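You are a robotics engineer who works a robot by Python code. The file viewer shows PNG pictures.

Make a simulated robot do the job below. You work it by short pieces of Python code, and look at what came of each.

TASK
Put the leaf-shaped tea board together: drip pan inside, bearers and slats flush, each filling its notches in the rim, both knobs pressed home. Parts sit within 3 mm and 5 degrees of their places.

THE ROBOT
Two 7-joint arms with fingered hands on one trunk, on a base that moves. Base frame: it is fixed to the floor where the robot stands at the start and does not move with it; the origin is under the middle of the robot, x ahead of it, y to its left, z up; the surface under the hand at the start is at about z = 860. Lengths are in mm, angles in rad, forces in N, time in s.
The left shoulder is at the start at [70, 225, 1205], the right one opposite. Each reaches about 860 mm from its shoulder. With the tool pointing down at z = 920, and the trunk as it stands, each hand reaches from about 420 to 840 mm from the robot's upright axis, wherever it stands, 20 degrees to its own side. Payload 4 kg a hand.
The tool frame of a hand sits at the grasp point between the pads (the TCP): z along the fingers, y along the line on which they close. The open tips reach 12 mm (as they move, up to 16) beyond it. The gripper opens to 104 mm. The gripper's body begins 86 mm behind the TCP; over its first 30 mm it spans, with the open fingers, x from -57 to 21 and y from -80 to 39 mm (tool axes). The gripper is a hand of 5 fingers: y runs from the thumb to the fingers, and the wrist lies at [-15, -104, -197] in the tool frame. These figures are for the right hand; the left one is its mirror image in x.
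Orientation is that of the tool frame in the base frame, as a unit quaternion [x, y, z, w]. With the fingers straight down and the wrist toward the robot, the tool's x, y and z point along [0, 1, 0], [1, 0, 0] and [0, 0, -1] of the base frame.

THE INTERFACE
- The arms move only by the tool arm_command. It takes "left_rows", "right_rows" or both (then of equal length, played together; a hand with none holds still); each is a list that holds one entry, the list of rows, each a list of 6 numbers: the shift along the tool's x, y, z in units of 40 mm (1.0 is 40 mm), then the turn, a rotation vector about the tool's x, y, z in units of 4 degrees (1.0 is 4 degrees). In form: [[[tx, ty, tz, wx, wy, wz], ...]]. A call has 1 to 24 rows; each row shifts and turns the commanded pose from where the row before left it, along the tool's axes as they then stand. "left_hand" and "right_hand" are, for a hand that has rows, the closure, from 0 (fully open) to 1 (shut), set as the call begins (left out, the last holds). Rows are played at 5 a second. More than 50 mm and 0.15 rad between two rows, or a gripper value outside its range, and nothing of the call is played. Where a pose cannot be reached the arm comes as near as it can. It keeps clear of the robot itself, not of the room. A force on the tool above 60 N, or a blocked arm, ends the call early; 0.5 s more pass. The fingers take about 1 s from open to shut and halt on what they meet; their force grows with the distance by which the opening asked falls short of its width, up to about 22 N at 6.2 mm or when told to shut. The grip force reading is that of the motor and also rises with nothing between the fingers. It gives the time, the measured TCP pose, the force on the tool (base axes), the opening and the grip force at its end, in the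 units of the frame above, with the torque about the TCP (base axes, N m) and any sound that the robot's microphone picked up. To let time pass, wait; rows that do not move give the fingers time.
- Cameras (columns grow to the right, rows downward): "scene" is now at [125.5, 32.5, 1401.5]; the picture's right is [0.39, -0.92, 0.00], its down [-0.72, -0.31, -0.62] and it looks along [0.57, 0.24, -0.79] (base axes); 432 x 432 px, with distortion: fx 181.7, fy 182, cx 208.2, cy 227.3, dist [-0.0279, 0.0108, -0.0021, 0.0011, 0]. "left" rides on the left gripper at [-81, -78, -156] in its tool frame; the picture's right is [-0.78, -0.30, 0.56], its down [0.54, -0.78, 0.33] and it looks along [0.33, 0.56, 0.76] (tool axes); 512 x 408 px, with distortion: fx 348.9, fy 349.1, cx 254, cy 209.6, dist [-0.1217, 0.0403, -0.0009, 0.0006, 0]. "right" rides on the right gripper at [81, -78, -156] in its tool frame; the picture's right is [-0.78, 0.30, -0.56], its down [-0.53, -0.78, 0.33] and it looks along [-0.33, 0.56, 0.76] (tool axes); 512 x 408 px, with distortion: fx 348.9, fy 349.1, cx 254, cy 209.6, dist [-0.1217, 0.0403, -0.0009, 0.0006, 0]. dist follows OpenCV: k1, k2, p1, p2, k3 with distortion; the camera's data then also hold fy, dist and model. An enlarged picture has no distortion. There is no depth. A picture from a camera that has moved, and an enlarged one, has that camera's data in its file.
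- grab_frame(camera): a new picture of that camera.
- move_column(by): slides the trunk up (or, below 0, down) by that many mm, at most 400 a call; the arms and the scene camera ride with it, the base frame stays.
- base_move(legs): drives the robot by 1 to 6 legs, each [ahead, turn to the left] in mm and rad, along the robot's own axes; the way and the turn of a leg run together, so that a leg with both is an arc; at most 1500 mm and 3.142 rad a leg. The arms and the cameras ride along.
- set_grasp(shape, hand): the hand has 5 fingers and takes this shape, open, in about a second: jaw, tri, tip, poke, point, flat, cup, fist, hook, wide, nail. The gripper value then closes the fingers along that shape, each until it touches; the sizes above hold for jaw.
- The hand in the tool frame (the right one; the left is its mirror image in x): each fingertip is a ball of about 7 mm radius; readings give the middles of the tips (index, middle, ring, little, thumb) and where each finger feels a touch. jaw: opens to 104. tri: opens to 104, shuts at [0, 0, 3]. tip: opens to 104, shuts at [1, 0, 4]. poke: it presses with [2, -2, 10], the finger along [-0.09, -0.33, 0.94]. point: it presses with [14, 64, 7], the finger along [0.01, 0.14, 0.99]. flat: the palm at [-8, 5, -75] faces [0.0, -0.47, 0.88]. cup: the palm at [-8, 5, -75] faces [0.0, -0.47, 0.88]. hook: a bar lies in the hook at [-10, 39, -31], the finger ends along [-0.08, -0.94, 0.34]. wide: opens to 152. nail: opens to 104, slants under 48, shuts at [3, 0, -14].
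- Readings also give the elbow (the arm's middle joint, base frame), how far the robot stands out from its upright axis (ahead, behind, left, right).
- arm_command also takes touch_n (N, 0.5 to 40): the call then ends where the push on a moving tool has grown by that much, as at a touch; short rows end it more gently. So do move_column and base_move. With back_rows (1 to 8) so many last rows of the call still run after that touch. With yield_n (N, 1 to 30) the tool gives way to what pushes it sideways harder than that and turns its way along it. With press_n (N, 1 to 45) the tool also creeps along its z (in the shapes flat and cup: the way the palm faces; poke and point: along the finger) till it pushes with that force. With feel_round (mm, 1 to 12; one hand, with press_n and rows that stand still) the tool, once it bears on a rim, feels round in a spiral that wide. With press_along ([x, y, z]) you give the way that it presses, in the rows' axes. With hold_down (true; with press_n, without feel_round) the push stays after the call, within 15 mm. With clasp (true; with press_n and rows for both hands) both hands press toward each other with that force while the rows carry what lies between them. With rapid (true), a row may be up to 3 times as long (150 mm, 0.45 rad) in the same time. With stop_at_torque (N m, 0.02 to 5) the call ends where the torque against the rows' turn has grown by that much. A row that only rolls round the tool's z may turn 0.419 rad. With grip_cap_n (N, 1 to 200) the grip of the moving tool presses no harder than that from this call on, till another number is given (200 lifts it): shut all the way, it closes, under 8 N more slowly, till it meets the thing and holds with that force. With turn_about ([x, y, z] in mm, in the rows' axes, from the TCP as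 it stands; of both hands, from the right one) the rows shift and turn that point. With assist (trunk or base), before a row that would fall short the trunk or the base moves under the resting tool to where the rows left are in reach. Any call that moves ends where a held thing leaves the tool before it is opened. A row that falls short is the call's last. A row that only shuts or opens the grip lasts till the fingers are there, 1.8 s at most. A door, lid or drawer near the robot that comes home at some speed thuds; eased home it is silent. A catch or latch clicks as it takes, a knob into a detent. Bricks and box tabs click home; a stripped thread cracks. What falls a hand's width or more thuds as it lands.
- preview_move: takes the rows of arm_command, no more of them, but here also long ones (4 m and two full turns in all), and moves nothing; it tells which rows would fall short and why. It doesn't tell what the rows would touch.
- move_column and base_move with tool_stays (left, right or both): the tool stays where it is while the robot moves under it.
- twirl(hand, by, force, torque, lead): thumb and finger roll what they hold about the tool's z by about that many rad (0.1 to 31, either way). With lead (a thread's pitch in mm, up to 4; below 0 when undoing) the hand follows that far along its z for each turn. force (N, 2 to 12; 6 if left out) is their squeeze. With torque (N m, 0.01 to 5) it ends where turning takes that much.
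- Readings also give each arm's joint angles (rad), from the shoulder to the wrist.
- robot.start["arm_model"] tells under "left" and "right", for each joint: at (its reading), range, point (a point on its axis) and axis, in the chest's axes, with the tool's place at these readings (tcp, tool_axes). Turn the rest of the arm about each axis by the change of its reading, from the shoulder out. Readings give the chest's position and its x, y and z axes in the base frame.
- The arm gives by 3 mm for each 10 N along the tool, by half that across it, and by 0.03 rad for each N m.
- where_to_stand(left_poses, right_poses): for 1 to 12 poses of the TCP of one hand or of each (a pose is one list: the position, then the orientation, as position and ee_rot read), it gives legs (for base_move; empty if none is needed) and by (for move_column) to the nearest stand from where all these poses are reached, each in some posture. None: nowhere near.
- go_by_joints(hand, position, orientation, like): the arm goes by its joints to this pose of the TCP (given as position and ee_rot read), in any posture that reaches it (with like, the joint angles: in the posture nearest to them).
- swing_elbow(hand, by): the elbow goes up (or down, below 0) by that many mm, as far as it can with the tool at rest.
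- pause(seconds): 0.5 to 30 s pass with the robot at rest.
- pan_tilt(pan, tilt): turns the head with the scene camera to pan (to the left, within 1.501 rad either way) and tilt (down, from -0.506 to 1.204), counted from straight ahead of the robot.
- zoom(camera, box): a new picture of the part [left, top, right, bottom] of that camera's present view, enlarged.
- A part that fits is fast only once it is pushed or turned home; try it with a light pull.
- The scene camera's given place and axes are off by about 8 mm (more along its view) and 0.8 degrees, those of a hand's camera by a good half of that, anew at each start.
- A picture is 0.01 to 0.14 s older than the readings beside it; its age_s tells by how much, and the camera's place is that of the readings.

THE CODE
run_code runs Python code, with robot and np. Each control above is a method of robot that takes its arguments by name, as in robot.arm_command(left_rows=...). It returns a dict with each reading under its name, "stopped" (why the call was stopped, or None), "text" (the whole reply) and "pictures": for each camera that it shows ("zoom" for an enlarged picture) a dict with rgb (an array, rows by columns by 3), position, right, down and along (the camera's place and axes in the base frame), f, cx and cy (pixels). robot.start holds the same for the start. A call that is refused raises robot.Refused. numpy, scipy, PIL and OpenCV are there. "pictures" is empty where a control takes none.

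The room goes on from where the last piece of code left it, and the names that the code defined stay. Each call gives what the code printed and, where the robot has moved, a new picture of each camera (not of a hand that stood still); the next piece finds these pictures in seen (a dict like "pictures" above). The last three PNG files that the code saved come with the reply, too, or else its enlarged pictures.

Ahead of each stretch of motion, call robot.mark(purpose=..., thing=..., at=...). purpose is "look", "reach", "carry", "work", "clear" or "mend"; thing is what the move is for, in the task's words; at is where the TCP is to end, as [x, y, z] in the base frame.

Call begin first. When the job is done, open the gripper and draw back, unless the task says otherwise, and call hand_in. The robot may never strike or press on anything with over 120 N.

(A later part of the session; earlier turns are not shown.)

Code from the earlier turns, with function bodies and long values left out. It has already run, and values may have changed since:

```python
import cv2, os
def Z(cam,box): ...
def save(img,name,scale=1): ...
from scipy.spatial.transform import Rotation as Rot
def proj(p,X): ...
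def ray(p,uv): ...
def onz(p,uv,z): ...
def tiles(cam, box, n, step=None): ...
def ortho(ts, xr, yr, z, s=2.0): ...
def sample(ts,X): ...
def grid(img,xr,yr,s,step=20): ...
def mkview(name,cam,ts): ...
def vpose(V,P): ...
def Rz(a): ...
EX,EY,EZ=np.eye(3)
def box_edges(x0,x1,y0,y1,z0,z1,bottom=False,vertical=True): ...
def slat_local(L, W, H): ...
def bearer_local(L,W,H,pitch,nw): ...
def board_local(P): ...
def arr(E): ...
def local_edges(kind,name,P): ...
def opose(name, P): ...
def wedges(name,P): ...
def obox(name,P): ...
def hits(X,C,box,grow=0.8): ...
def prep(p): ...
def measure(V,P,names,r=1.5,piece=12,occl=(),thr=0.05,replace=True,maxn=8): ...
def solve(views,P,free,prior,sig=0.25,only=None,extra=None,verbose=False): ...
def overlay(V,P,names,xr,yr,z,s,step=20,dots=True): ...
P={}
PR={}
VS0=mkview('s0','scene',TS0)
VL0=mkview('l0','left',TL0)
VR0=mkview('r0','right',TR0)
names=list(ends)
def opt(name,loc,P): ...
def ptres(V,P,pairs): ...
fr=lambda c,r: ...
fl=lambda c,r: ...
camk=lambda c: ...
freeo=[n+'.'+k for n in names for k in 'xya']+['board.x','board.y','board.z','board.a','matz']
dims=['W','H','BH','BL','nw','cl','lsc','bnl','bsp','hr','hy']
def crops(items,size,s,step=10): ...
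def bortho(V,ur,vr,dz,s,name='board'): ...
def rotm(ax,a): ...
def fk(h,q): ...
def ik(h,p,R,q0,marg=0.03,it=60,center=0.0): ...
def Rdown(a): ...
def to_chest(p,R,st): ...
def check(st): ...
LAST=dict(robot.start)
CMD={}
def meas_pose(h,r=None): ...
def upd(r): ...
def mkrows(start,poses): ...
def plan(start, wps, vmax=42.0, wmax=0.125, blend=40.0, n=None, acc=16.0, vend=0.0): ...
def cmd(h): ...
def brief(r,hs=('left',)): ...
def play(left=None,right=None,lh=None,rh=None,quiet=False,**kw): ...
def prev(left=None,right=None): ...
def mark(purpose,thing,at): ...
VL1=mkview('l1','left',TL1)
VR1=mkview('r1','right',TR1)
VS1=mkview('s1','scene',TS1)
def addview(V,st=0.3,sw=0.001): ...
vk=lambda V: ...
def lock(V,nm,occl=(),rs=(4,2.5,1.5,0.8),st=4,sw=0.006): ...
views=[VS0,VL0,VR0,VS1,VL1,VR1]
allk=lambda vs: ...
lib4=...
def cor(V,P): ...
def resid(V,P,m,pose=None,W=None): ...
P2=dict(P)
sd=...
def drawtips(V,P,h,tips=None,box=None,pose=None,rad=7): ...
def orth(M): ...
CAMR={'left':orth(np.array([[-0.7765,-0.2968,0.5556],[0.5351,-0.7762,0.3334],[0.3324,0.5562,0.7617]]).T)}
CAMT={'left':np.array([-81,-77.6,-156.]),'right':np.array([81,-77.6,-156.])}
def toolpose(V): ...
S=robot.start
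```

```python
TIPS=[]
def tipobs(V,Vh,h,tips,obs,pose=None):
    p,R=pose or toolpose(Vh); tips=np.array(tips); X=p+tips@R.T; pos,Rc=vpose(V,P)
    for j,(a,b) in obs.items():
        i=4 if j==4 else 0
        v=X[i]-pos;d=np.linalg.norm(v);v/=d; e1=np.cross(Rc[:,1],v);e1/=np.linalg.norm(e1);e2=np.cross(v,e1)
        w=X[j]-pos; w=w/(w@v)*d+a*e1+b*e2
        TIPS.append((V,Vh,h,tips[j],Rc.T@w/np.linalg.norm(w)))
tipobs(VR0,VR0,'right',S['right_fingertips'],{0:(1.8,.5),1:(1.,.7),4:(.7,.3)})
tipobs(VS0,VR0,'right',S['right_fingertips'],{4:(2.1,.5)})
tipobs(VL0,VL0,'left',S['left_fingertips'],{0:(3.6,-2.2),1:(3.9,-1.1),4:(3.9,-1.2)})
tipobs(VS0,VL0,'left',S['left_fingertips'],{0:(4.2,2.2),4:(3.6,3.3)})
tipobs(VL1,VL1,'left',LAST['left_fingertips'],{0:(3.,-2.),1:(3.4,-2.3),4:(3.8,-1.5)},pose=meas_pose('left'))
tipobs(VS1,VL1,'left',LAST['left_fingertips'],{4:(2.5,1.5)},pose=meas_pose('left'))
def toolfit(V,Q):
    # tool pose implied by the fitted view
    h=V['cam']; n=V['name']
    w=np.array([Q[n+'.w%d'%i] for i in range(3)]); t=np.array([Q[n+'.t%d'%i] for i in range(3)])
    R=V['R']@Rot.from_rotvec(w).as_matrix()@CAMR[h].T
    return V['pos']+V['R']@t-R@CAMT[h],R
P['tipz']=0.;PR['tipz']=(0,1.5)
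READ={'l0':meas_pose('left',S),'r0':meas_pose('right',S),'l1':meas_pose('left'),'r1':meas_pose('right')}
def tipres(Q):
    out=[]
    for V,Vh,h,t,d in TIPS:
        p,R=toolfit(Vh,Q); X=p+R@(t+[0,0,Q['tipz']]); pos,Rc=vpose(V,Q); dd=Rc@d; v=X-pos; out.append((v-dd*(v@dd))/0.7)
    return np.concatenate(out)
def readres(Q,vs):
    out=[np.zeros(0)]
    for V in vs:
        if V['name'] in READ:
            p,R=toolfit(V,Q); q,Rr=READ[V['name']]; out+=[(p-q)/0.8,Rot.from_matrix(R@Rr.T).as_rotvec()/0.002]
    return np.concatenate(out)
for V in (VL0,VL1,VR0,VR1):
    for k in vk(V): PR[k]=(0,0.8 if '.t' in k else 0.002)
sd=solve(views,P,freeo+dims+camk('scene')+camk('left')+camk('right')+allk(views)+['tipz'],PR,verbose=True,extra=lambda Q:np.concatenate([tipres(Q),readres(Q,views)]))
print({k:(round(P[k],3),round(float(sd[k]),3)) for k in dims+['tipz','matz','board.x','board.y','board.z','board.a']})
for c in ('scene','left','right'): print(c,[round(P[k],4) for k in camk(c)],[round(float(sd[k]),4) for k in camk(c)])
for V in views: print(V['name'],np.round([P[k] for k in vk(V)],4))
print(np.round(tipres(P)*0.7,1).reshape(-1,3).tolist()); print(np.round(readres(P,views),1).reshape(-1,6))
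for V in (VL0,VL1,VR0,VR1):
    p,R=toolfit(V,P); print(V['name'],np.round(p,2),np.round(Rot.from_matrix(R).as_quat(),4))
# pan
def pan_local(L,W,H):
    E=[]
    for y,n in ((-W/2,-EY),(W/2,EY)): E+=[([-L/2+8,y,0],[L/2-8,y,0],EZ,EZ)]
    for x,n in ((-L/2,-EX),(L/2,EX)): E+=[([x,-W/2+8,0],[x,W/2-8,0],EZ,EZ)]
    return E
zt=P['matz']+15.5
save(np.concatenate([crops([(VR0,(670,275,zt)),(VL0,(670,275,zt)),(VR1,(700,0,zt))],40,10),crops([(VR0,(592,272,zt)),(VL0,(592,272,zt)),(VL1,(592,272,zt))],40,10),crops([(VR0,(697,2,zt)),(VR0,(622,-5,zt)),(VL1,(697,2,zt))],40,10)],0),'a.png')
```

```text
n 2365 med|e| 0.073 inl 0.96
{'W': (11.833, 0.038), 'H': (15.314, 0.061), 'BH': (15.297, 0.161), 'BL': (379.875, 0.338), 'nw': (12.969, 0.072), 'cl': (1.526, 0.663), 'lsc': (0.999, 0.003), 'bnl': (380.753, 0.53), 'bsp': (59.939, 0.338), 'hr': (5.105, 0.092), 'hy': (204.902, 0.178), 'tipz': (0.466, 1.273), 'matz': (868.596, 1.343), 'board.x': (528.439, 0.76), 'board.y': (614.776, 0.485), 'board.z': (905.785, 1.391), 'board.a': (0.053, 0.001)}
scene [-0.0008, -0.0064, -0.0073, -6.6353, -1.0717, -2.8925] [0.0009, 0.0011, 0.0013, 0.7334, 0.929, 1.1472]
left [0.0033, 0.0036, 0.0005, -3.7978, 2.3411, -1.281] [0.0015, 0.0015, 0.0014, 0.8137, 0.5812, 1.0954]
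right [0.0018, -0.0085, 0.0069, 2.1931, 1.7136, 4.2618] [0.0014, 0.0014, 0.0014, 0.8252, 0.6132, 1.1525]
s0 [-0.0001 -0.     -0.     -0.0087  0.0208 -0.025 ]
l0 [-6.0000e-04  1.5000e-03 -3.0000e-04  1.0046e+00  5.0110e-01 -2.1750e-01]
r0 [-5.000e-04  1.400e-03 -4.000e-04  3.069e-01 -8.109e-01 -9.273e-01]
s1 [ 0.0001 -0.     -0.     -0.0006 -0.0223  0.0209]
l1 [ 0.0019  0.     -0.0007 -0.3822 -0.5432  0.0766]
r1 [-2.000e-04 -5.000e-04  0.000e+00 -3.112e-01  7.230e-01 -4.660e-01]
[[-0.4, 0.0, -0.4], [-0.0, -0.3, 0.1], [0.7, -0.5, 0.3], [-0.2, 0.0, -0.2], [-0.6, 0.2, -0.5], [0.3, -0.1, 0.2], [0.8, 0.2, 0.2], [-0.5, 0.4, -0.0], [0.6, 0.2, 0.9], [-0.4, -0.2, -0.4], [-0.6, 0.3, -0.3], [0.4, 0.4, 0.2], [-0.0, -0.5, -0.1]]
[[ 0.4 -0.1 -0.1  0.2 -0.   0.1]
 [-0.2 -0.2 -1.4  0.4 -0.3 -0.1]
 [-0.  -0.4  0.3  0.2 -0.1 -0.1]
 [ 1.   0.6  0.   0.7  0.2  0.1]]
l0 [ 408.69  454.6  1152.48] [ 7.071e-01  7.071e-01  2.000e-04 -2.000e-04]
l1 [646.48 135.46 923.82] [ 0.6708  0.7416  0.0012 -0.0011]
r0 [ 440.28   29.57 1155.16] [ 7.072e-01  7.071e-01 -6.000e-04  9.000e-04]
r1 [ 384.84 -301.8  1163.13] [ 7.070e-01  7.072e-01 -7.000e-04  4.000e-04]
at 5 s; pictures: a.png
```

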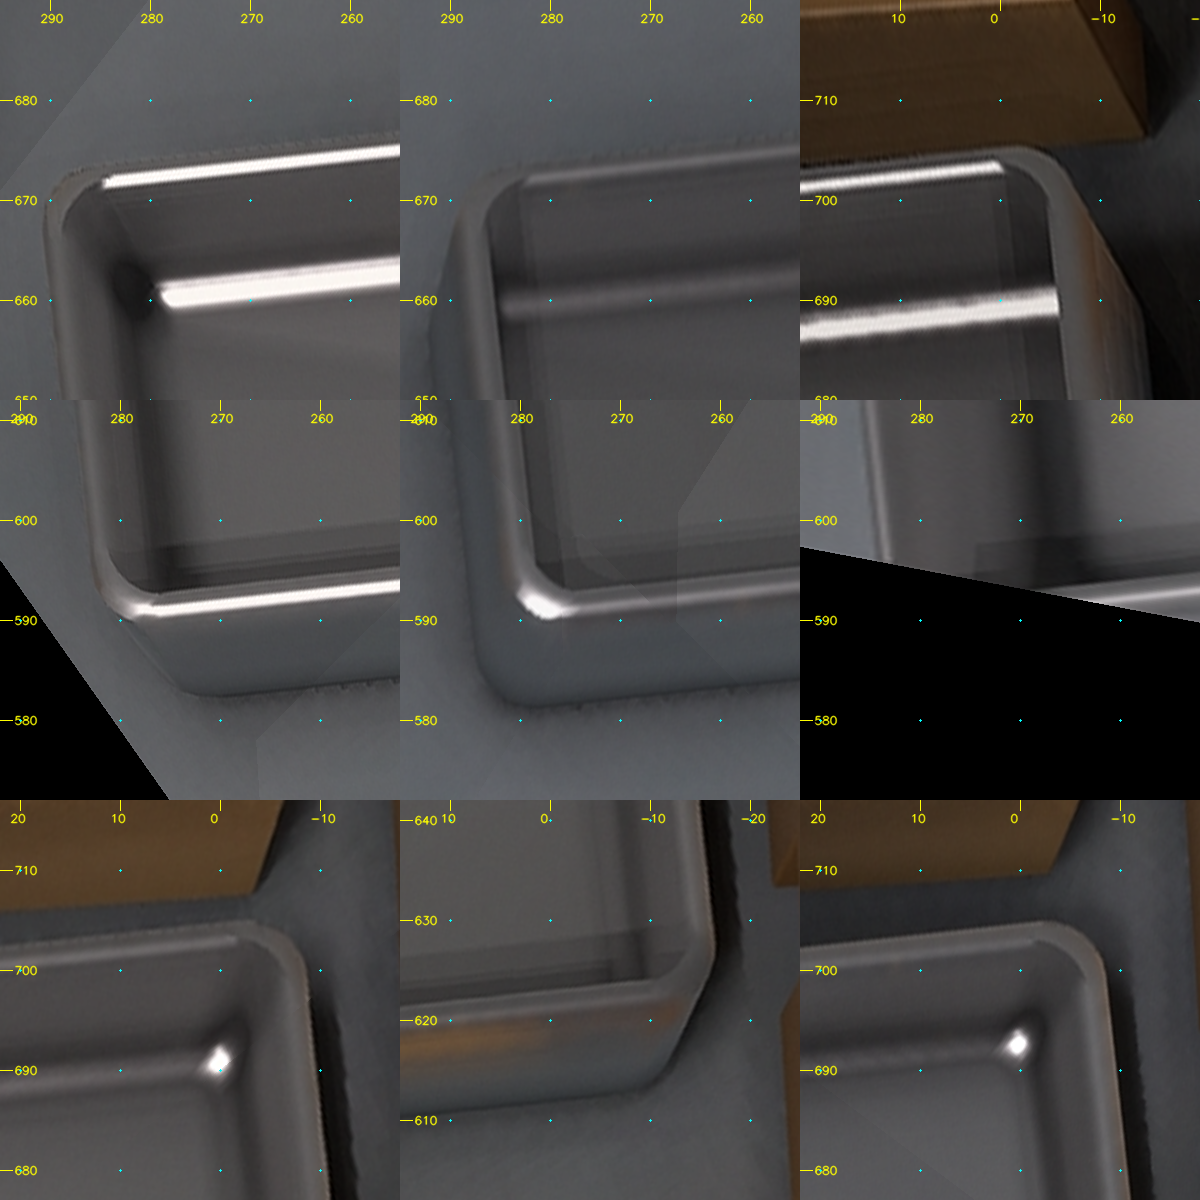

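```python
PAN=np.array([647.6,137.1]);PA=0.1078
CMD['left']=toolfit(VL1,P)
tp=np.array([647.2,137.1,883.3])
print('D near edge',opt('D',(-24,-6,0),P),'J far edge',opt('J',(-60,6,0),P))
mark('reach','drip pan',tp)
r=play(plan(cmd('left'),[((647.2,137.1,905),Rdown(PA)),(tp,Rdown(PA))],vmax=6,acc=4),lh=0.152,touch_n=4)
print(r['text'])
a=Z('left',[180,130,400,305]);b=Z('left',[220,280,380,408]);c=Z('scene',[220,190,260,230])
save(a['rgb'],'a.png');save(b['rgb'],'b.png');save(c['rgb'],'c.png')
```

```text
D near edge [710.14933547 136.33961784 883.90996858] J far edge [583.75211081 133.77430729 883.90996858]
left t 7.0 pos [647.9 137.6 884.2] err [0.7 0.5 0.9] rot err [-0.0055 -0.0031 -0.0003] F [0.3, -0.7, 0.6] T [0.04, -0.01, 0.02] w 86.5 gf 0.0 stopped None
clock: 7.0
left_position: [647.9, 137.6, 884.2]
left_ee_rot: [0.668, 0.744, -0.001, 0.003]
left_contact_force: [0.3, -0.7, 0.6]
left_ft_torque: [0.04, -0.01, 0.02]
left_grip_width: 86.5
left_gripper_force: 0.0
left_shape: tri
left_fingertips: [[-9.7, 50.9, 3.9], [9.7, 50.8, 4.0], [25.2, -6.5, -55.5], [35.9, -8.4, -61.3], [0.2, -52.0, 2.7]]
left_joint angles: [0.86, 0.407, -0.864, 1.506, 0.391, -1.398, 0.857]
left_elbow: [310.8, 341.0, 1014.7]
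right_position: [384.0, -302.0, 1163.3]
right_ee_rot: [0.707, 0.707, -0.001, 0.001]
right_contact_force: [0.3, -0.8, -0.1]
right_ft_torque: [0.02, -0.01, 0.01]
right_grip_width: 103.9
right_gripper_force: 0.0
right_shape: jaw
right_fingertips: [[5.9, 58.3, 3.4], [-11.6, 58.9, 3.5], [-27.8, 59.0, 0.1], [-42.9, 56.9, -18.5], [-0.2, -58.7, 2.6]]
right_joint angles: [1.794, 1.447, -1.14, 2.377, 1.545, -1.616, 0.92]
right_elbow: [126.3, -551.8, 1228.4]
left joints allow a turn about the tool's z of: [1.92, -1.745]
trunk travel left (down, up): [-700.0, 240.0]
robot x, y, heading: [0.0, -2.0, -0.006]
stands out: [721.0, 270.0, 422.0, 620.0]
chest position: [1.1, -0.5, 1206.4]
chest axes: [[1.0, 0.0, -0.0001], [0.0, 1.0, 0.0001], [0.0001, -0.0001, 1.0]]
head pan, tilt: [0.405, 0.904]
at 7 s; pictures: scene, left, a.png, b.png, c.png
```

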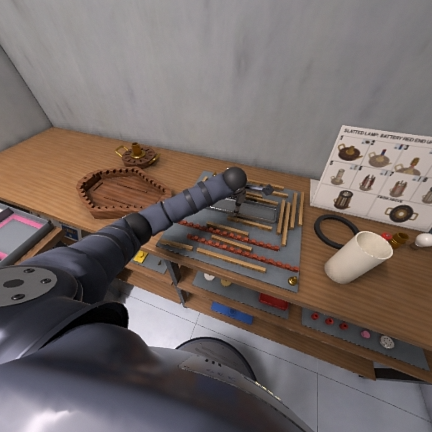

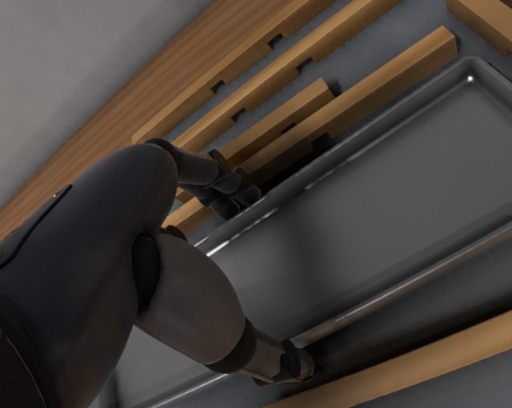

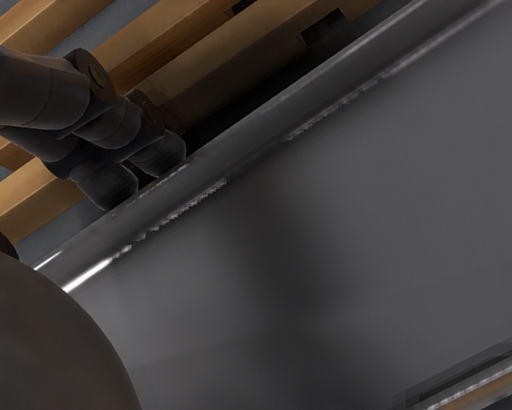

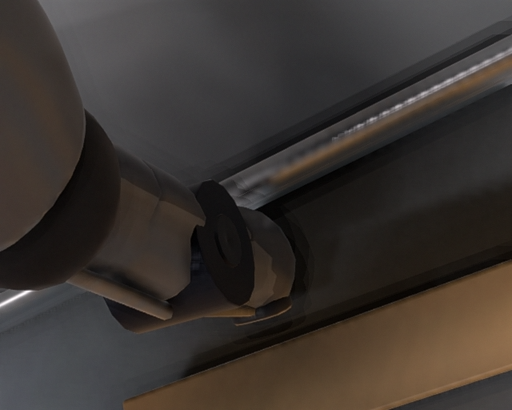

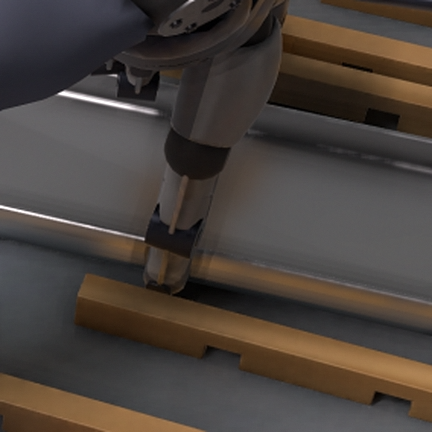

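```python
mark('reach','drip pan',[647.2,137.1,882.3])
p=np.array([647.2,137.1,882.1]);R=Rdown(PA)
r=play([(p,R)]*4,lh=1.0)
print(r['text'][:700])
mark('carry','drip pan',[647.2,137.1,915])
if 78<LAST['left_grip_width']<87:
    r=play(plan(cmd('left'),[(p+[0,0,30],R)],vmax=12,acc=5))
    print(r['text'][:700])
```

```text
left t 8.3 pos [647.2 137.5 881.4] err [ 0.   0.4 -0.7] rot err [-0.004  -0.0045  0.0026] F [-0.4, -0.4, 1.1] T [-0.04, -0.04, 0.02] w 77.0 gf 22.4 stopped None
clock: 8.3
left_position: [647.2, 137.5, 881.4]
left_ee_rot: [0.667, 0.745, 0.0, 0.003]
left_contact_force: [-0.4, -0.4, 1.1]
left_mean force: [-0.25, 0.01, 0.54]
left_ft_torque: [-0.04, -0.04, 0.02]
left_grip_width: 77.0
left_gripper_force: 22.4
left_shape: tri
left_fingertips: [[-8.3, 46.1, 3.4], [9.2, 46.5, 4.5], [24.9, -7.0, -60.7], [35.3, -8.3, -66.6], [-0.5, -47.3, 3.1]]
left_touch: [[-8.4, 41.8, 4.2], [8.8, 41.7, 3.6], -, -, [0.2, -42.6, 1.0]]
left_joint angles: [0.859, 0.407, -0.864, 1.504, 0.389, -1.395, 0.857]
left_elbow: [311.8, 341.5, 1012.7]
right_position: [383.8, -302.0, 1163.3]
right_ee_rot: [0.707, 0.707, -0.001, 0.001]
right_contact_force: [-0.2, -0.1, 0.0]
right_mean force
at 8 s; pictures: scene, left
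```

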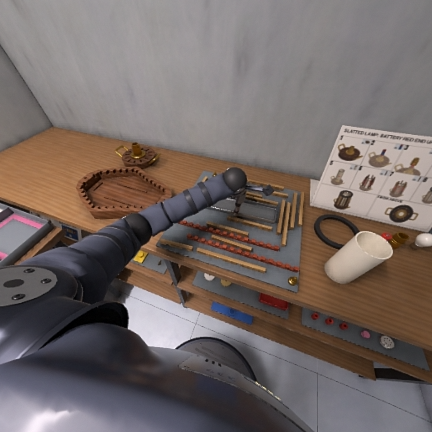

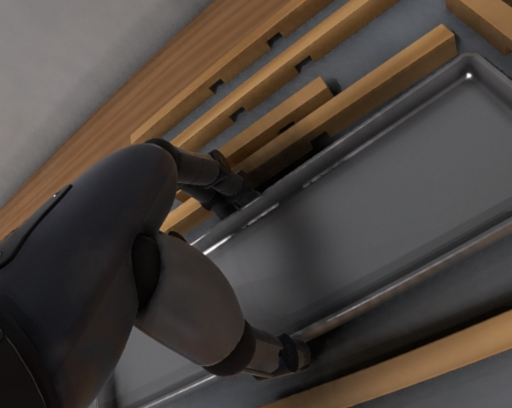

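```python
bc=opt('board',(0,0,0),P);BA=P['board.a']
tp=np.array([bc[0],bc[1],895.])
mark('carry','drip pan',tp)
pl=plan(cmd('left'),[((647.2,137.1,955),Rdown(PA)),((bc[0],bc[1],955),Rdown(BA)),(tp,Rdown(BA))],vmax=36,acc=8,blend=30)
print(len(pl)); 
r=play(pl)
print(r['text'][:600])
```

```text
22
left t 13.2 pos [525.6 615.9 893.1] err [-2.8  1.1 -1.9] rot err [-0.0028 -0.0001  0.0081] F [-0.1, 0.4, -1.9] T [-0.01, -0.02, -0.03] w 77.1 gf 21.9 stopped None
clock: 13.2
left_position: [525.6, 615.9, 893.1]
left_ee_rot: [0.685, 0.728, -0.001, 0.001]
left_contact_force: [-0.1, 0.4, -1.9]
left_ft_torque: [-0.01, -0.02, -0.03]
left_grip_width: 77.1
left_gripper_force: 21.9
left_shape: tri
left_fingertips: [[-8.3, 46.1, 3.4], [9.2, 46.5, 4.5], [24.5, -5.2, -63.9], [36.9, -5.5, -70.3], [-0.5, -47.3, 3.1]]
left_touch: [[-9.1, 41.4, 4.0], [8.7, 41.6, 3.3], -, -, [0.0, -42.0, -0.4]]
left_joint angles: [0.354, 1.271, -0.328, 1.241, 1.421, -0.883, -0.209]
left_elbow: [125.1, 539.2, 1111.5]
right_position: [385.2, -300.7, 1163.2]
right_ee_rot: [0.707, 0.707,
at 13 s; pictures: scene, left
```

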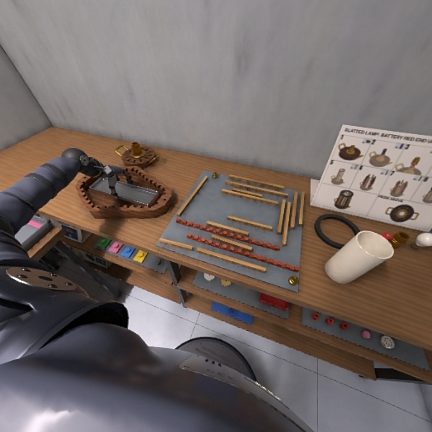

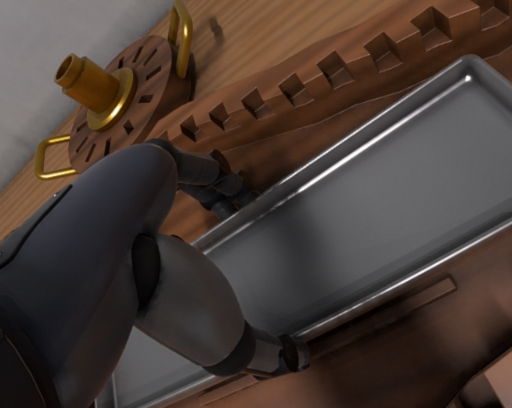

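```python
lib5=r'''
_board_local0=board_local if '_board_local0' not in globals() else _board_local0
def rib_local(P):
    E=[];z=P['rz']
    for s in (-1,1):
        a,b=sorted((s*P['rin'],s*(P['rin']+P['rw']))); E+=box_edges(a,b,-P['rl'],P['rl'],z-6,z,vertical=False)
        a,b=sorted((s*P['ein'],s*(P['ein']+P['rw']))); E+=box_edges(-P['el'],P['el'],a,b,z-6,z,vertical=False)
    return E
def pan_local(L,W):
    E=[]
    for y in (-W/2,W/2): E+=[([-L/2+8,y,0],[L/2-8,y,0],EZ,EZ)]
    for x in (-L/2,L/2): E+=[([x,-W/2+8,0],[x,W/2-8,0],EZ,EZ)]
    return E
'''
exec(lib5)
def look(cam,name,box=None,n=200):
    W,H=(432,432) if cam=='scene' else (512,408)
    V=mkview(name,cam,tiles(cam,box or [0,0,W,H],n)); addview(V)
    if cam!='scene':
        READ[name]=meas_pose(cam)
        for k in vk(V): PR[k]=(0,0.8 if '.t' in k else 0.002)
    return V
def lock(V,nm,occl=(),rs=(3,2,1.2,0.8),verbose=True):
    if V['cam']!='scene': solve([],P,vk(V),PR,extra=lambda Q:readres(Q,[V]))
    pr={k:(PR[k][0],PR[k][1]*(1 if V['cam']!='scene' else 3)) for k in vk(V)}
    for r in rs:
        measure(V,P,nm,r=r,occl=occl); solve([V],P,vk(V),pr,sig=max(0.2,r*0.15),verbose=verbose and (r==rs[-1]),extra=lambda Q:readres(Q,[V]))
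    if verbose: print(V['name'],np.round([P[k] for k in vk(V)],4),np.round(readres(P,[V]),1))
VL2=look('left','l2'); VS2=look('scene','s2',[70,150,182,225],72)
lock(VL2,['board']);lock(VS2,['board'])
p,R=toolfit(VL2,P); print(p,Rot.from_matrix(R@Rdown(BA).T).as_rotvec())
dz=p[2]+(884.1-881.6)-P['board.z']; print(dz)
ur=(-70,70);vr=(-180,180)
def boxdraw(im,ur,vr,s,u0,u1,v0,v1,col=(0,255,0)):
    f=lambda u,v:(int((vr[1]-v)*s*16),int((ur[1]-u)*s*16))
    im=im.copy()
    for a,b in (((u0,v0),(u0,v1)),((u0,v1),(u1,v1)),((u1,v1),(u1,v0)),((u1,v0),(u0,v0))): cv2.line(im,f(*a),f(*b),col,1,cv2.LINE_AA,4)
    return im
bright=lambda im:np.clip((im/255.)**0.7*290,0,255).astype(np.uint8)
save(np.concatenate([boxdraw(grid(bright(bortho(V,ur,vr,dz,4)),ur,vr,4),ur,vr,4,-42,42,-150,150) for V in (VS2,VL2)],0),'a.png')
```

```text
n 36 med|e| 0.081 inl 0.97
l2 [ 0.000e+00  2.000e-04 -1.000e-04 -6.837e-01 -1.022e-01 -9.220e-02] [ 1.9 -0.7  1.2  0.6 -0.3  0.1]
n 116 med|e| 0.097 inl 0.93
s2 [ 1.000e-04  3.000e-04 -3.000e-04 -1.731e-01 -1.790e-02 -1.116e-01] []
[527.14554622 615.37209743 894.09517959] [-0.00169793 -0.00076908  0.00823089]
-9.189501362761234
at 13 s; pictures: a.png
```

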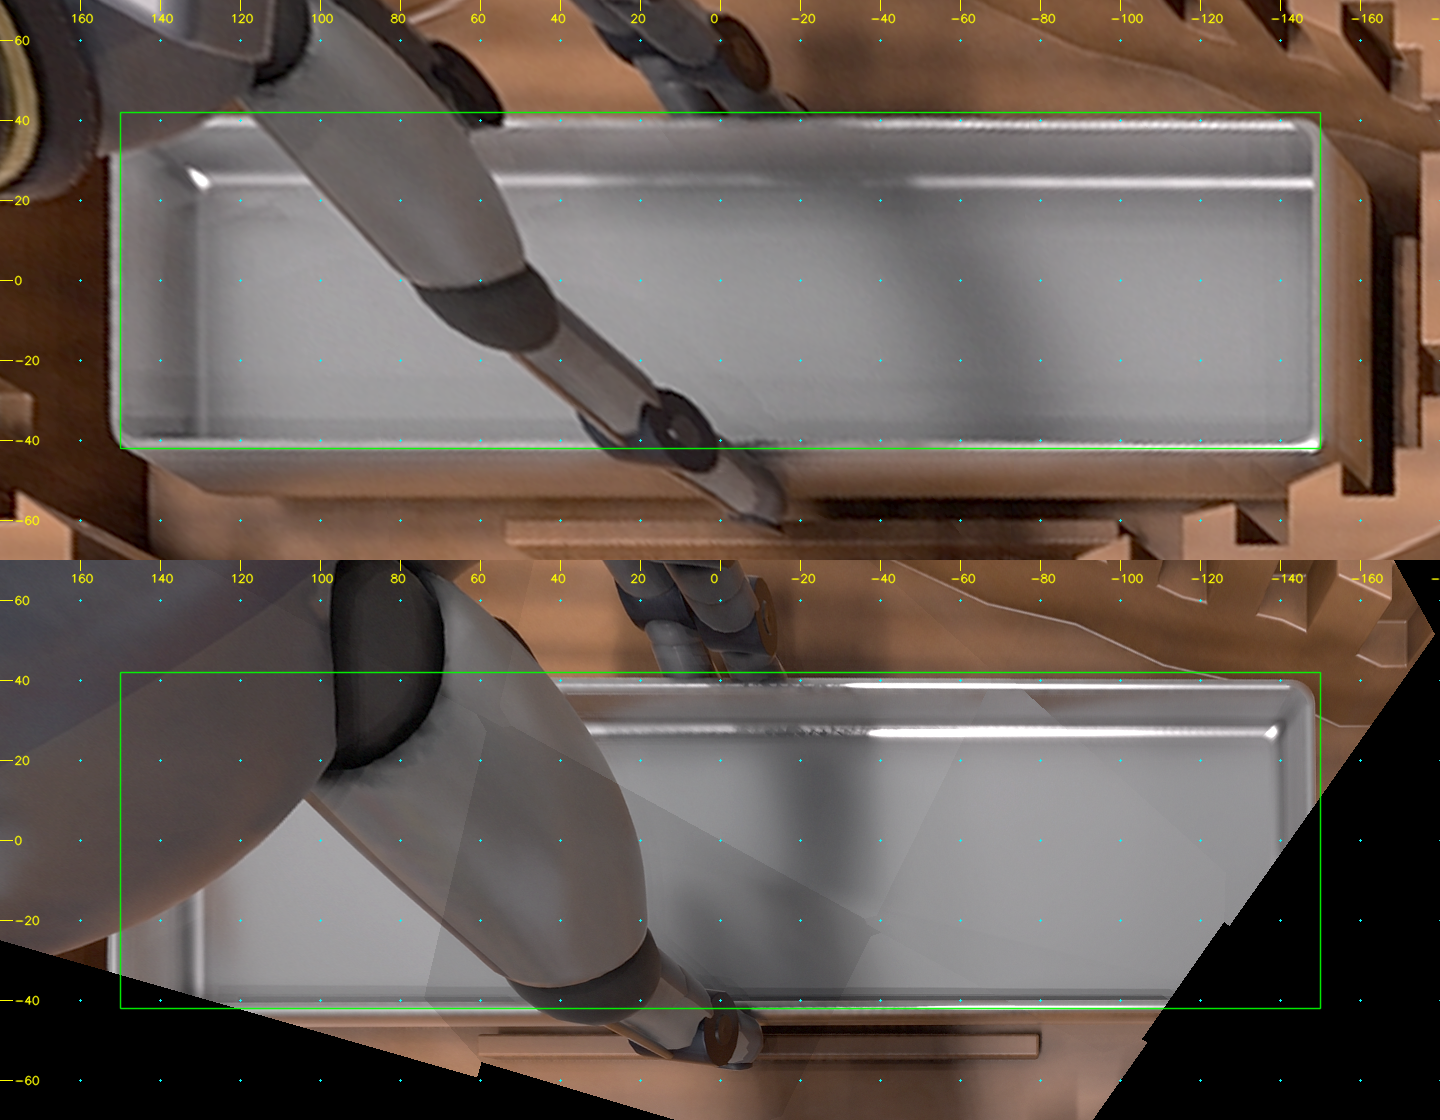

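```python
p,R=cmd('left'); d=Rz(BA)@np.array([1.6,-1.0,0])
mark('carry','drip pan',p+d-[0,0,11])
pl=[(p+d-[0,0,z],R) for z in (2,4,6,7.5,9,10,11,12,13)]
r=play(pl,touch_n=2.5)
print(r['text'][:600])
VL3=look('left','l3'); VS3=look('scene','s3',[70,150,182,225],72)
lock(VL3,['board']);lock(VS3,['board'])
p,R=toolfit(VL3,P); print(p,Rot.from_matrix(R@Rdown(BA).T).as_rotvec())
dz=p[2]+(884.6-881.6)-P['board.z']; print(dz)
save(np.concatenate([boxdraw(grid(bright(bortho(V,ur,vr,dz,3.4)),ur,vr,3.4),ur,vr,3.4,-42,42,-150,150) for V in (VS3,VL3)],0),'a.png')
```

```text
left t 15.0 pos [528.4 614.3 886.6] err [-1.7  0.4  4.6] rot err [-0.0042 -0.0015  0.0067] F [0.2, -0.5, -1.5] T [-0.02, -0.05, 0.0] w 76.7 gf 22.2 stopped stopped in row 7 (left hand): the force on the tool changed by as much as was asked; the commanded pose now lies on the row's line, as far along as the tool got
clock: 15.0
left_position: [528.4, 614.3, 886.6]
left_ee_rot: [0.686, 0.728, -0.001, 0.002]
left_contact_force: [0.2, -0.5, -1.5]
left_ft_torque: [-0.02, -0.05, 0.0]
left_grip_width: 76.7
left_gripper_force: 22.2
left_shape: tri
left_fingertips: [[-8.3, 46.1, 3.4], [9.2, 46.5, 4.5], [24.5, -5.2, -63.9], [36.9, -5.5, -70.3], [-0.5, -47.3, 3.1]]
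left_touch: [[-9.6, 41.7, 4.2], [8.5, 42.1, 3.5], -, -, [0.0, -41.4, 1.8]]
left_joint angles: [0.36, 1.253, -0.333, 1.23, 1.408, -0.876, -0.215]
left_elbow: [127.0, 535.9, 1108.2]
right_position: [384.9, -300.9, 1163.1]
right_ee_rot: [0.707, 0.707, -0.00
n 34 med|e| 0.164 inl 0.91
l3 [ 6.000e-04  7.000e-04  4.000e-04 -2.027e-01 -8.511e-01  2.459e-01] [ 0.7 -0.   1.5  1.1 -0.1 -0.1]
n 109 med|e| 0.084 inl 0.99
s3 [-0.      0.0002 -0.0003 -0.182  -0.0883 -0.1229] []
[528.93381517 614.2783761  887.78013485] [-0.00193281 -0.00182907  0.00638926]
-15.004546099624235
at 15 s; pictures: scene, left, a.png
```

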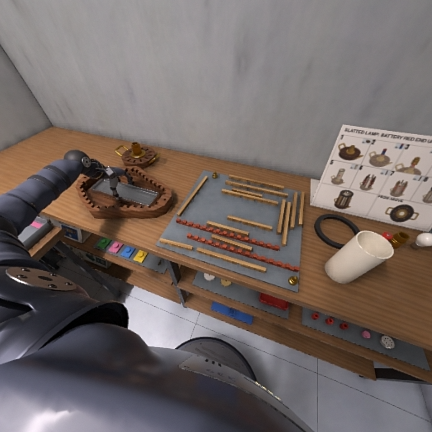

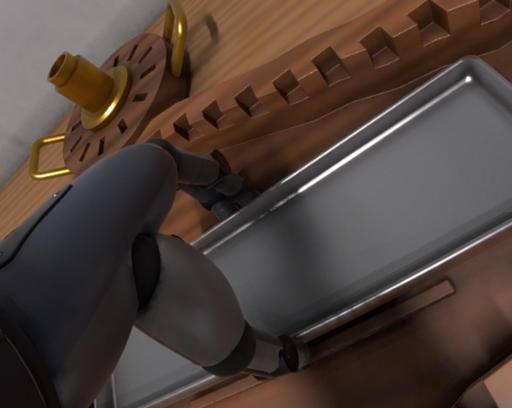

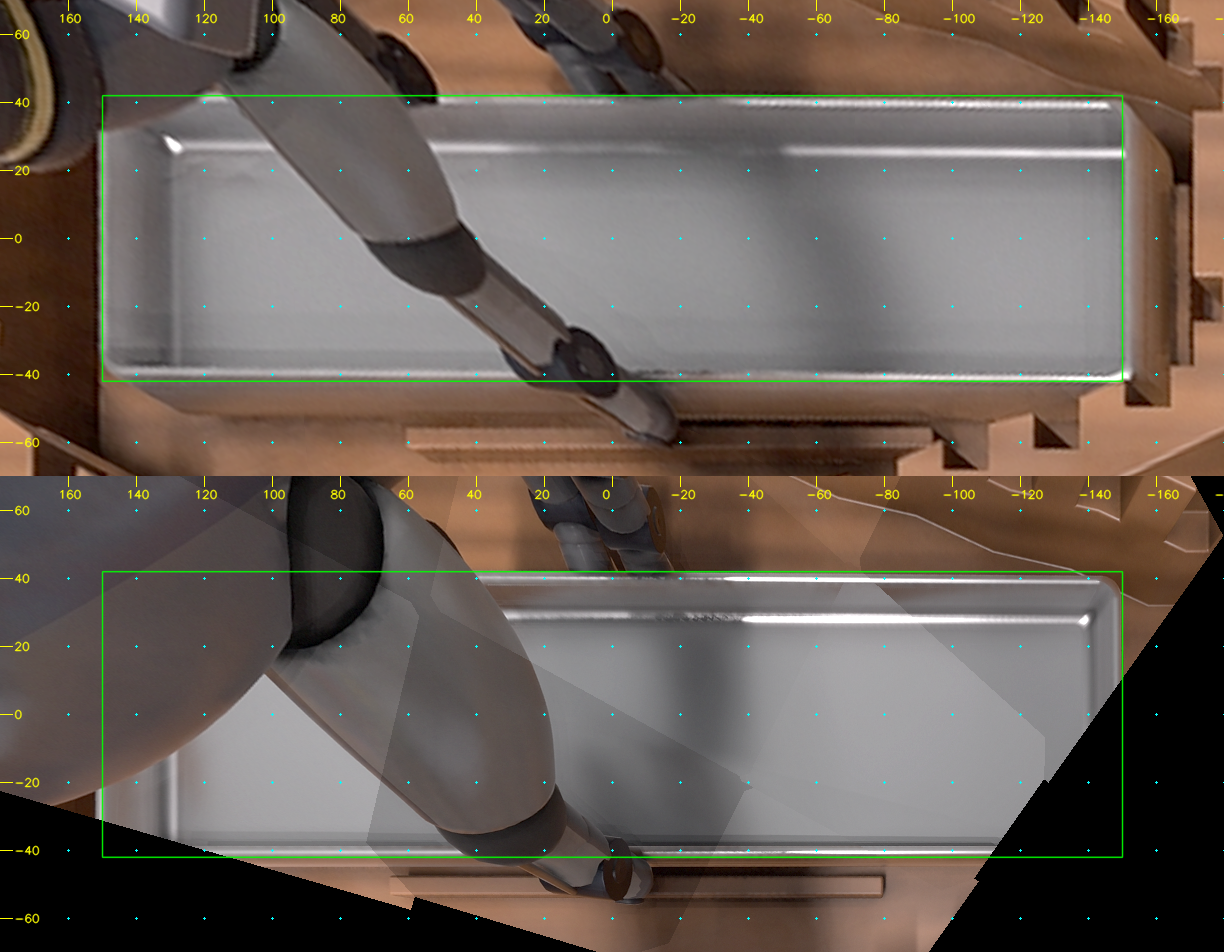

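```python
CMD['left']=toolfit(VL3,P); p,R=cmd('left')
mark('clear','drip pan',p+[0,0,55])
r=play([(p-[0,0,0.7],R)]*2)
r=play([(p-[0,0,0.7],R)]*4,lh=0.15)
print(r['text'][:600])
VL4=look('left','l4'); VS4=look('scene','s4',[70,150,182,225],72)
lock(VL4,['board']);lock(VS4,['board'])
dz=-22.3
save(np.concatenate([boxdraw(grid(bright(bortho(V,ur,vr,dz,3.4)),ur,vr,3.4),ur,vr,3.4,-42,42,-150,150) for V in (VS4,VL4)],0),'a.png')
```

```text
left t 15.6 pos [528.5 614.3 886.5] err [-0.4  0.  -0.6] rot err [-0.0023  0.0003  0.0003] F [0.9, 0.0, 0.5] T [0.02, -0.06, -0.01] w 76.7 gf 22.5 stopped None
left t 17.5 pos [528.5 612.9 885.3] err [-0.4 -1.4 -1.8] rot err [-0.001   0.0046  0.0017] F [-0.4, 0.1, 0.5] T [-0.01, -0.01, -0.01] w 87.2 gf 0.1 stopped None
clock: 17.5
left_position: [528.5, 612.9, 885.3]
left_ee_rot: [0.685, 0.728, -0.002, 0.0]
left_contact_force: [-0.4, 0.1, 0.5]
left_mean force: [-0.2, -0.03, 0.26]
left_ft_torque: [-0.01, -0.01, -0.01]
left_grip_width: 87.2
left_gripper_force: 0.1
left_shape: tri
left_fingertips: [[-8.7, 51.3, 4.2], [8.8, 51.9, 4.5], [24.3, -5.7, -59.1], [37.4, -8.3, -63.6], [-0.4, -52.1, 3.0]]
left_joint angles: [0.358, 1.253, -0.333, 1.229, 1.408, -0.874, -0.215]
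left_elbow: [127.0, 535.9, 1108.2]
right_position: [385.0, -300.9, 1163.2]
right_ee_rot: [0.707, 0.707, -0.001, 0.001]
right_contact_force: [-0.4, 
n 36 med|e| 0.061 inl 0.92
l4 [-2.000e-04 -3.000e-04  1.000e-03 -7.343e-01 -4.612e-01 -5.253e-01] [ 0.4  1.2  1.   0.2 -1.1  0.9]
n 114 med|e| 0.089 inl 0.97
s4 [ 0.      0.0003 -0.0003 -0.1194  0.0008 -0.1511] []
at 18 s; pictures: scene, left, a.png
```

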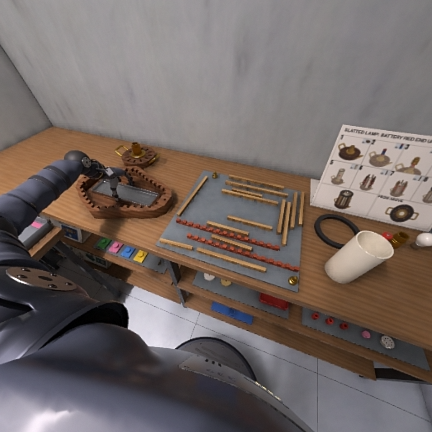

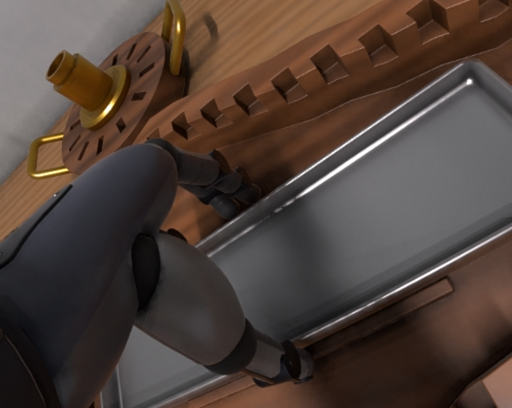

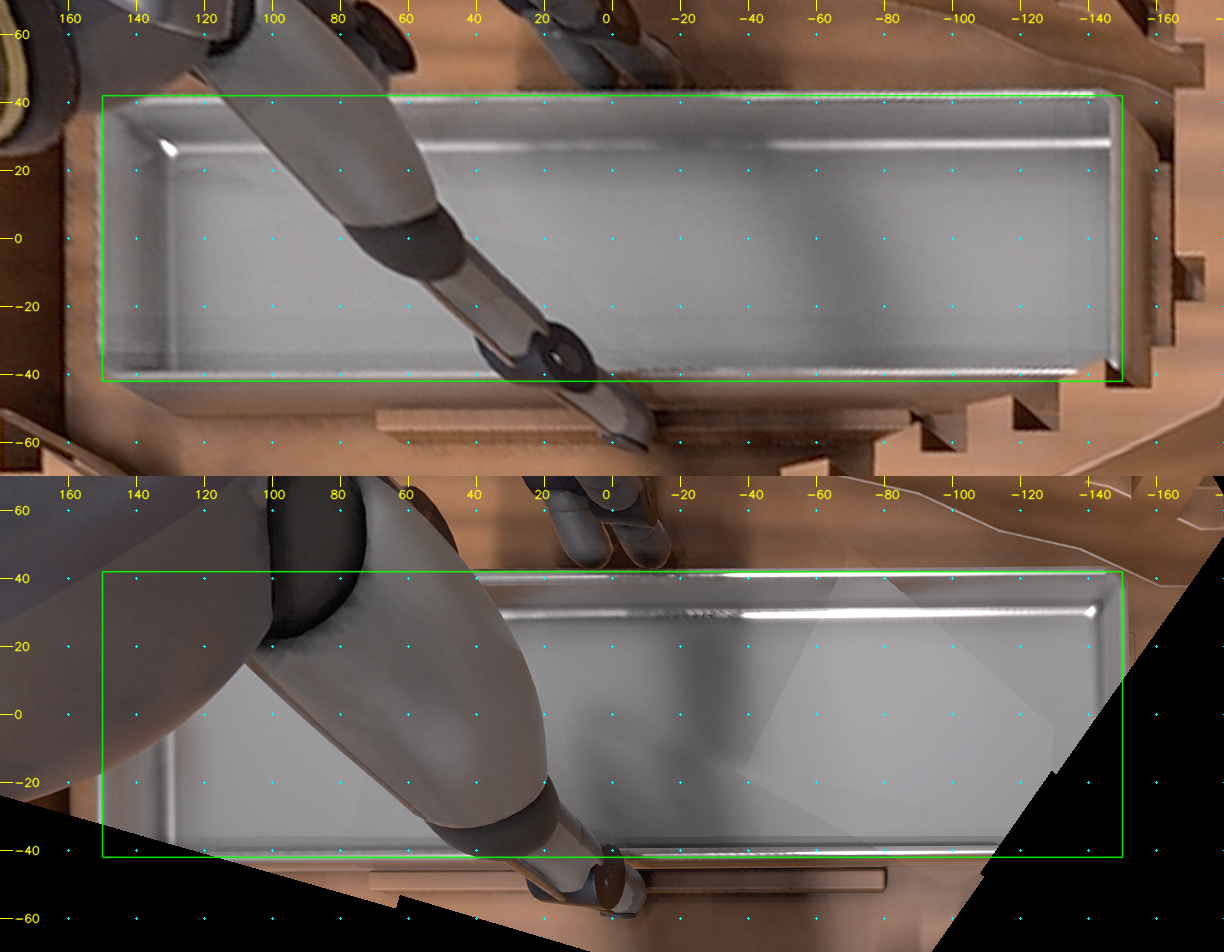

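```python
def setest(V):
    CMD[V['cam']]=toolfit(V,P); return CMD[V['cam']]
def grasp_pose(n,off,flip=0,z=None):
    # off: along the part's own x. flip=0: tool y = part's +y; flip=1: part's -y
    p=opt(n,(off,0,0),P); a=P[n+'.a']+(np.pi/2 if flip==0 else -np.pi/2)
    if z is not None: p[2]=z
    return p,Rdown(a)
clo=lambda w:float(np.clip(1-w/104,0,1))
p,R=setest(VL4)
mark('clear','drip pan',p+[0,0,40])
r=play(plan(cmd('left'),[(p+[0,0,40],R)],acc=10))
g,Rg=grasp_pose('b2',52.5); print(g,opt('L',(72,-6,0),P))
mark('reach','bearer',[g[0],g[1],881])
pl=plan(cmd('left'),[(p+[0,-20,75],R),((g[0],g[1],960),Rg),((g[0],g[1],903),Rg)],blend=35)
prev(pl)
r=play(pl,lh=clo(24))
print(r['text'][:500])
VL5=look('left','l5')
left_on=[n for n in names]
lock(VL5,left_on)
p,R=setest(VL5); print(p,Rot.from_matrix(R@Rg.T).as_rotvec())
save(overlay(VL5,P,names,(380,620),(-120,200),P['matz']+P['H'],3.2),'a.png')
```

```text
left t 18.7 pos [529.3 615.  925.6] err [ 0.4  1.1 -0.5] rot err [-0.0003  0.0021 -0.0018] F [-0.3, -0.8, -0.1] T [-0.02, 0.03, 0.01] w 87.2 gf 0.3 stopped None
[451.63796595  15.7567376  883.8927386 ] [465.62750642  33.83175296 883.90996858]
every row is in reach
left fingertips at the last pose, as now bent (base frame): [[500.0, 10.0, 899.0], [499.0, 28.0, 899.0], [439.0, 41.0, 959.0], [438.0, 52.0, 965.0], [396.0, 14.0, 900.0]]
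left t 22.9 pos [448.3  15.8 902.4] err [-3.3  0.  -0.6] rot err [-0.0014 -0.0015 -0.0046] F [0.3, 0.9, 0.4] T [0.0, 0.0, 0.03] w 21.6 gf 0.0 stopped None
clock: 22.9
left_position: [448.3, 15.8, 902.4]
left_ee_rot: [0.688, 0.726, 0.0, 0.001]
left_contact_force: [0.3, 0.9, 0.4]
left_ft_torque: [0.0, 0.0, 0.03]
left_grip_width: 21.6
left_gripper_force: 0.0
left_shape: tri
left_fingertips: [[-9.5, 19.3, 4.5], [9.0, 19.5, 4.1], [25.2, -7.1, -55.8], [37.0, -8.9, -62.0], [0.1, -19.3, 3.0]]
left_joint angles: [0.766, 0.311, -1.14, 2.101, 0.236, -1.888, 1.26]
left_elbow: [297.1, 306.7, 978.2]
right_position: [384.8, -301.9, 1163.7]
right_ee_rot: [0.707, 
n 314 med|e| 0.121 inl 0.94
l5 [ 8.000e-04 -1.000e-04 -3.000e-04 -2.088e-01 -4.582e-01  4.936e-01] [-0.4  0.6 -0.4  1.1 -0.7  0.4]
[447.98241868  16.27269875 902.07351027] [ 0.00090301 -0.00276512 -0.0037418 ]
at 23 s; pictures: scene, left, a.png
```

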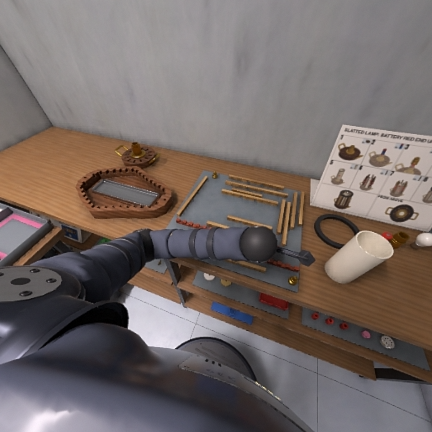

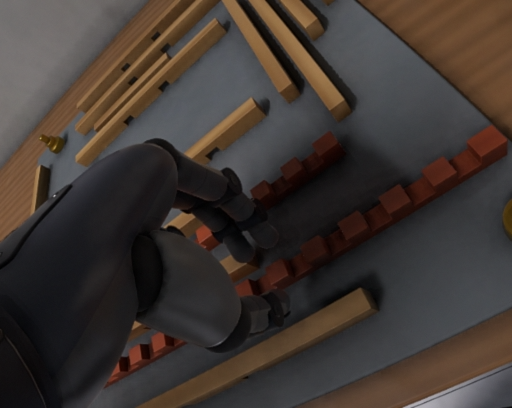

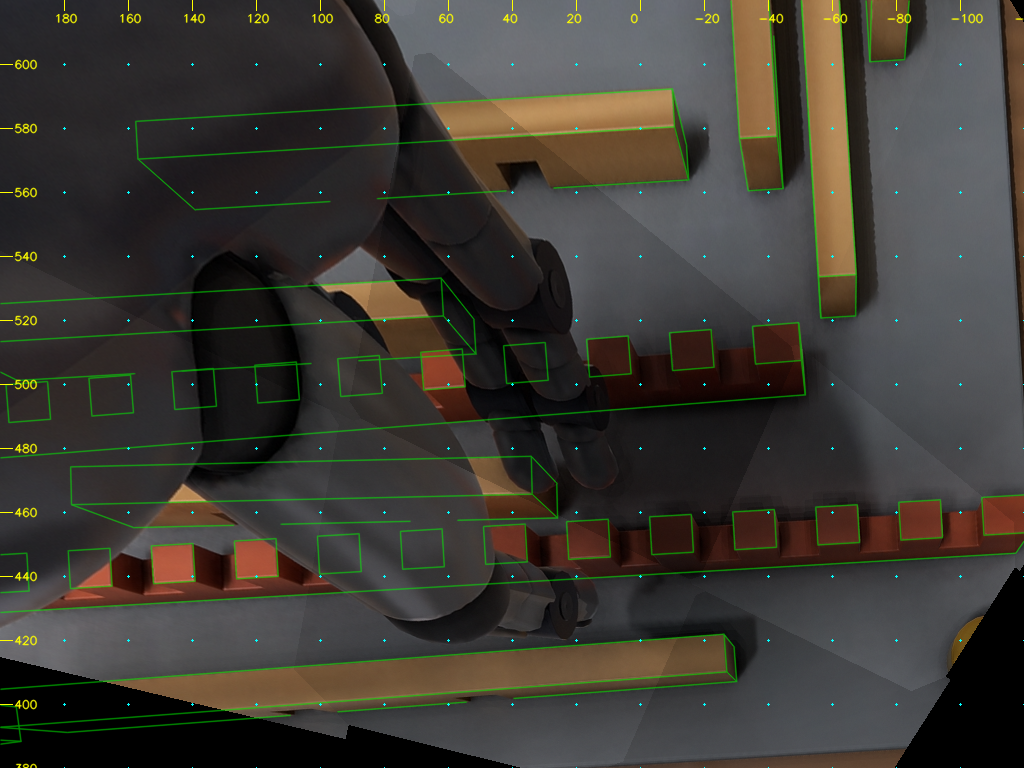

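```python
MASK=np.zeros((408,512),np.uint8)
cv2.fillPoly(MASK,[np.array([(0,222),(66,174),(106,147),(160,132),(238,160),(274,218),(284,246),(262,272),(297,293),(294,328),(243,349),(215,359),(142,330),(100,408),(0,408)])],1)
RAWL={k:v for k,v in robot.start['pictures']['left'].items()}
def handmask(M,p,im):
    uv,_=proj(dict(RAWL,position=p['position'],right=p['right'],down=p['down'],along=p['along']),M)
    u,v=int(uv[0]),int(uv[1])
    return 0<=u<512 and 0<=v<408 and MASK[v,u]>0
_look0=look
def look(cam,name,box=None,n=200):
    V=_look0(cam,name,box,n)
    if cam=='left': V['mask']=handmask
    return V
VL5['mask']=handmask
mark('reach','bearer',[g[0],g[1],880.6])
pl=plan(cmd('left'),[((g[0],g[1],896),Rg),((g[0],g[1],880.6),Rg)],vmax=4.5,acc=3,blend=3)
r=play(pl,touch_n=3)
print(r['text'][:420])
VL6=look('left','l6'); lock(VL6,names); p,R=toolfit(VL6,P); print(p,Rot.from_matrix(R@Rg.T).as_rotvec())
a=Z('left',[190,190,340,310]); save(bright(a['rgb']),'a.png',1.6)
```

```text
left t 24.8 pos [451.4  17.  882. ] err [-0.2  1.2  1.4] rot err [-0.0014 -0.0015 -0.0046] F [-0.4, 0.7, -0.1] T [0.01, 0.03, 0.0] w 21.6 gf 0.1 stopped None
clock: 24.8
left_position: [451.4, 17.0, 882.0]
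left_ee_rot: [0.688, 0.726, 0.0, 0.001]
left_contact_force: [-0.4, 0.7, -0.1]
left_ft_torque: [0.01, 0.03, 0.0]
left_grip_width: 21.6
left_gripper_force: 0.1
left_shape: tri
left_fingertips: [[-9.5, 19.3, 4.5], [9.0, 19.5, 4.1], [25.2, -7.1, -55.8], [37.0, -8.9, -62.0], [0.1, -19.3, 3.0]]
left_joint angles: [0.737, 0.323, -1.161, 2.066, 0.204, -1.829, 1.264]
left_elbow:
n 211 med|e| 0.115 inl 0.96
l6 [ 1.200e-03  4.000e-04  5.000e-04 -5.600e-01  1.676e-01  1.121e+00] [-0.6 -1.1 -0.3  0.7 -0.3  0.2]
[450.93058752  16.12079303 881.7561295 ] [ 9.57293709e-05 -1.98786384e-03 -4.28691524e-03]
at 25 s; pictures: scene, left, a.png
```

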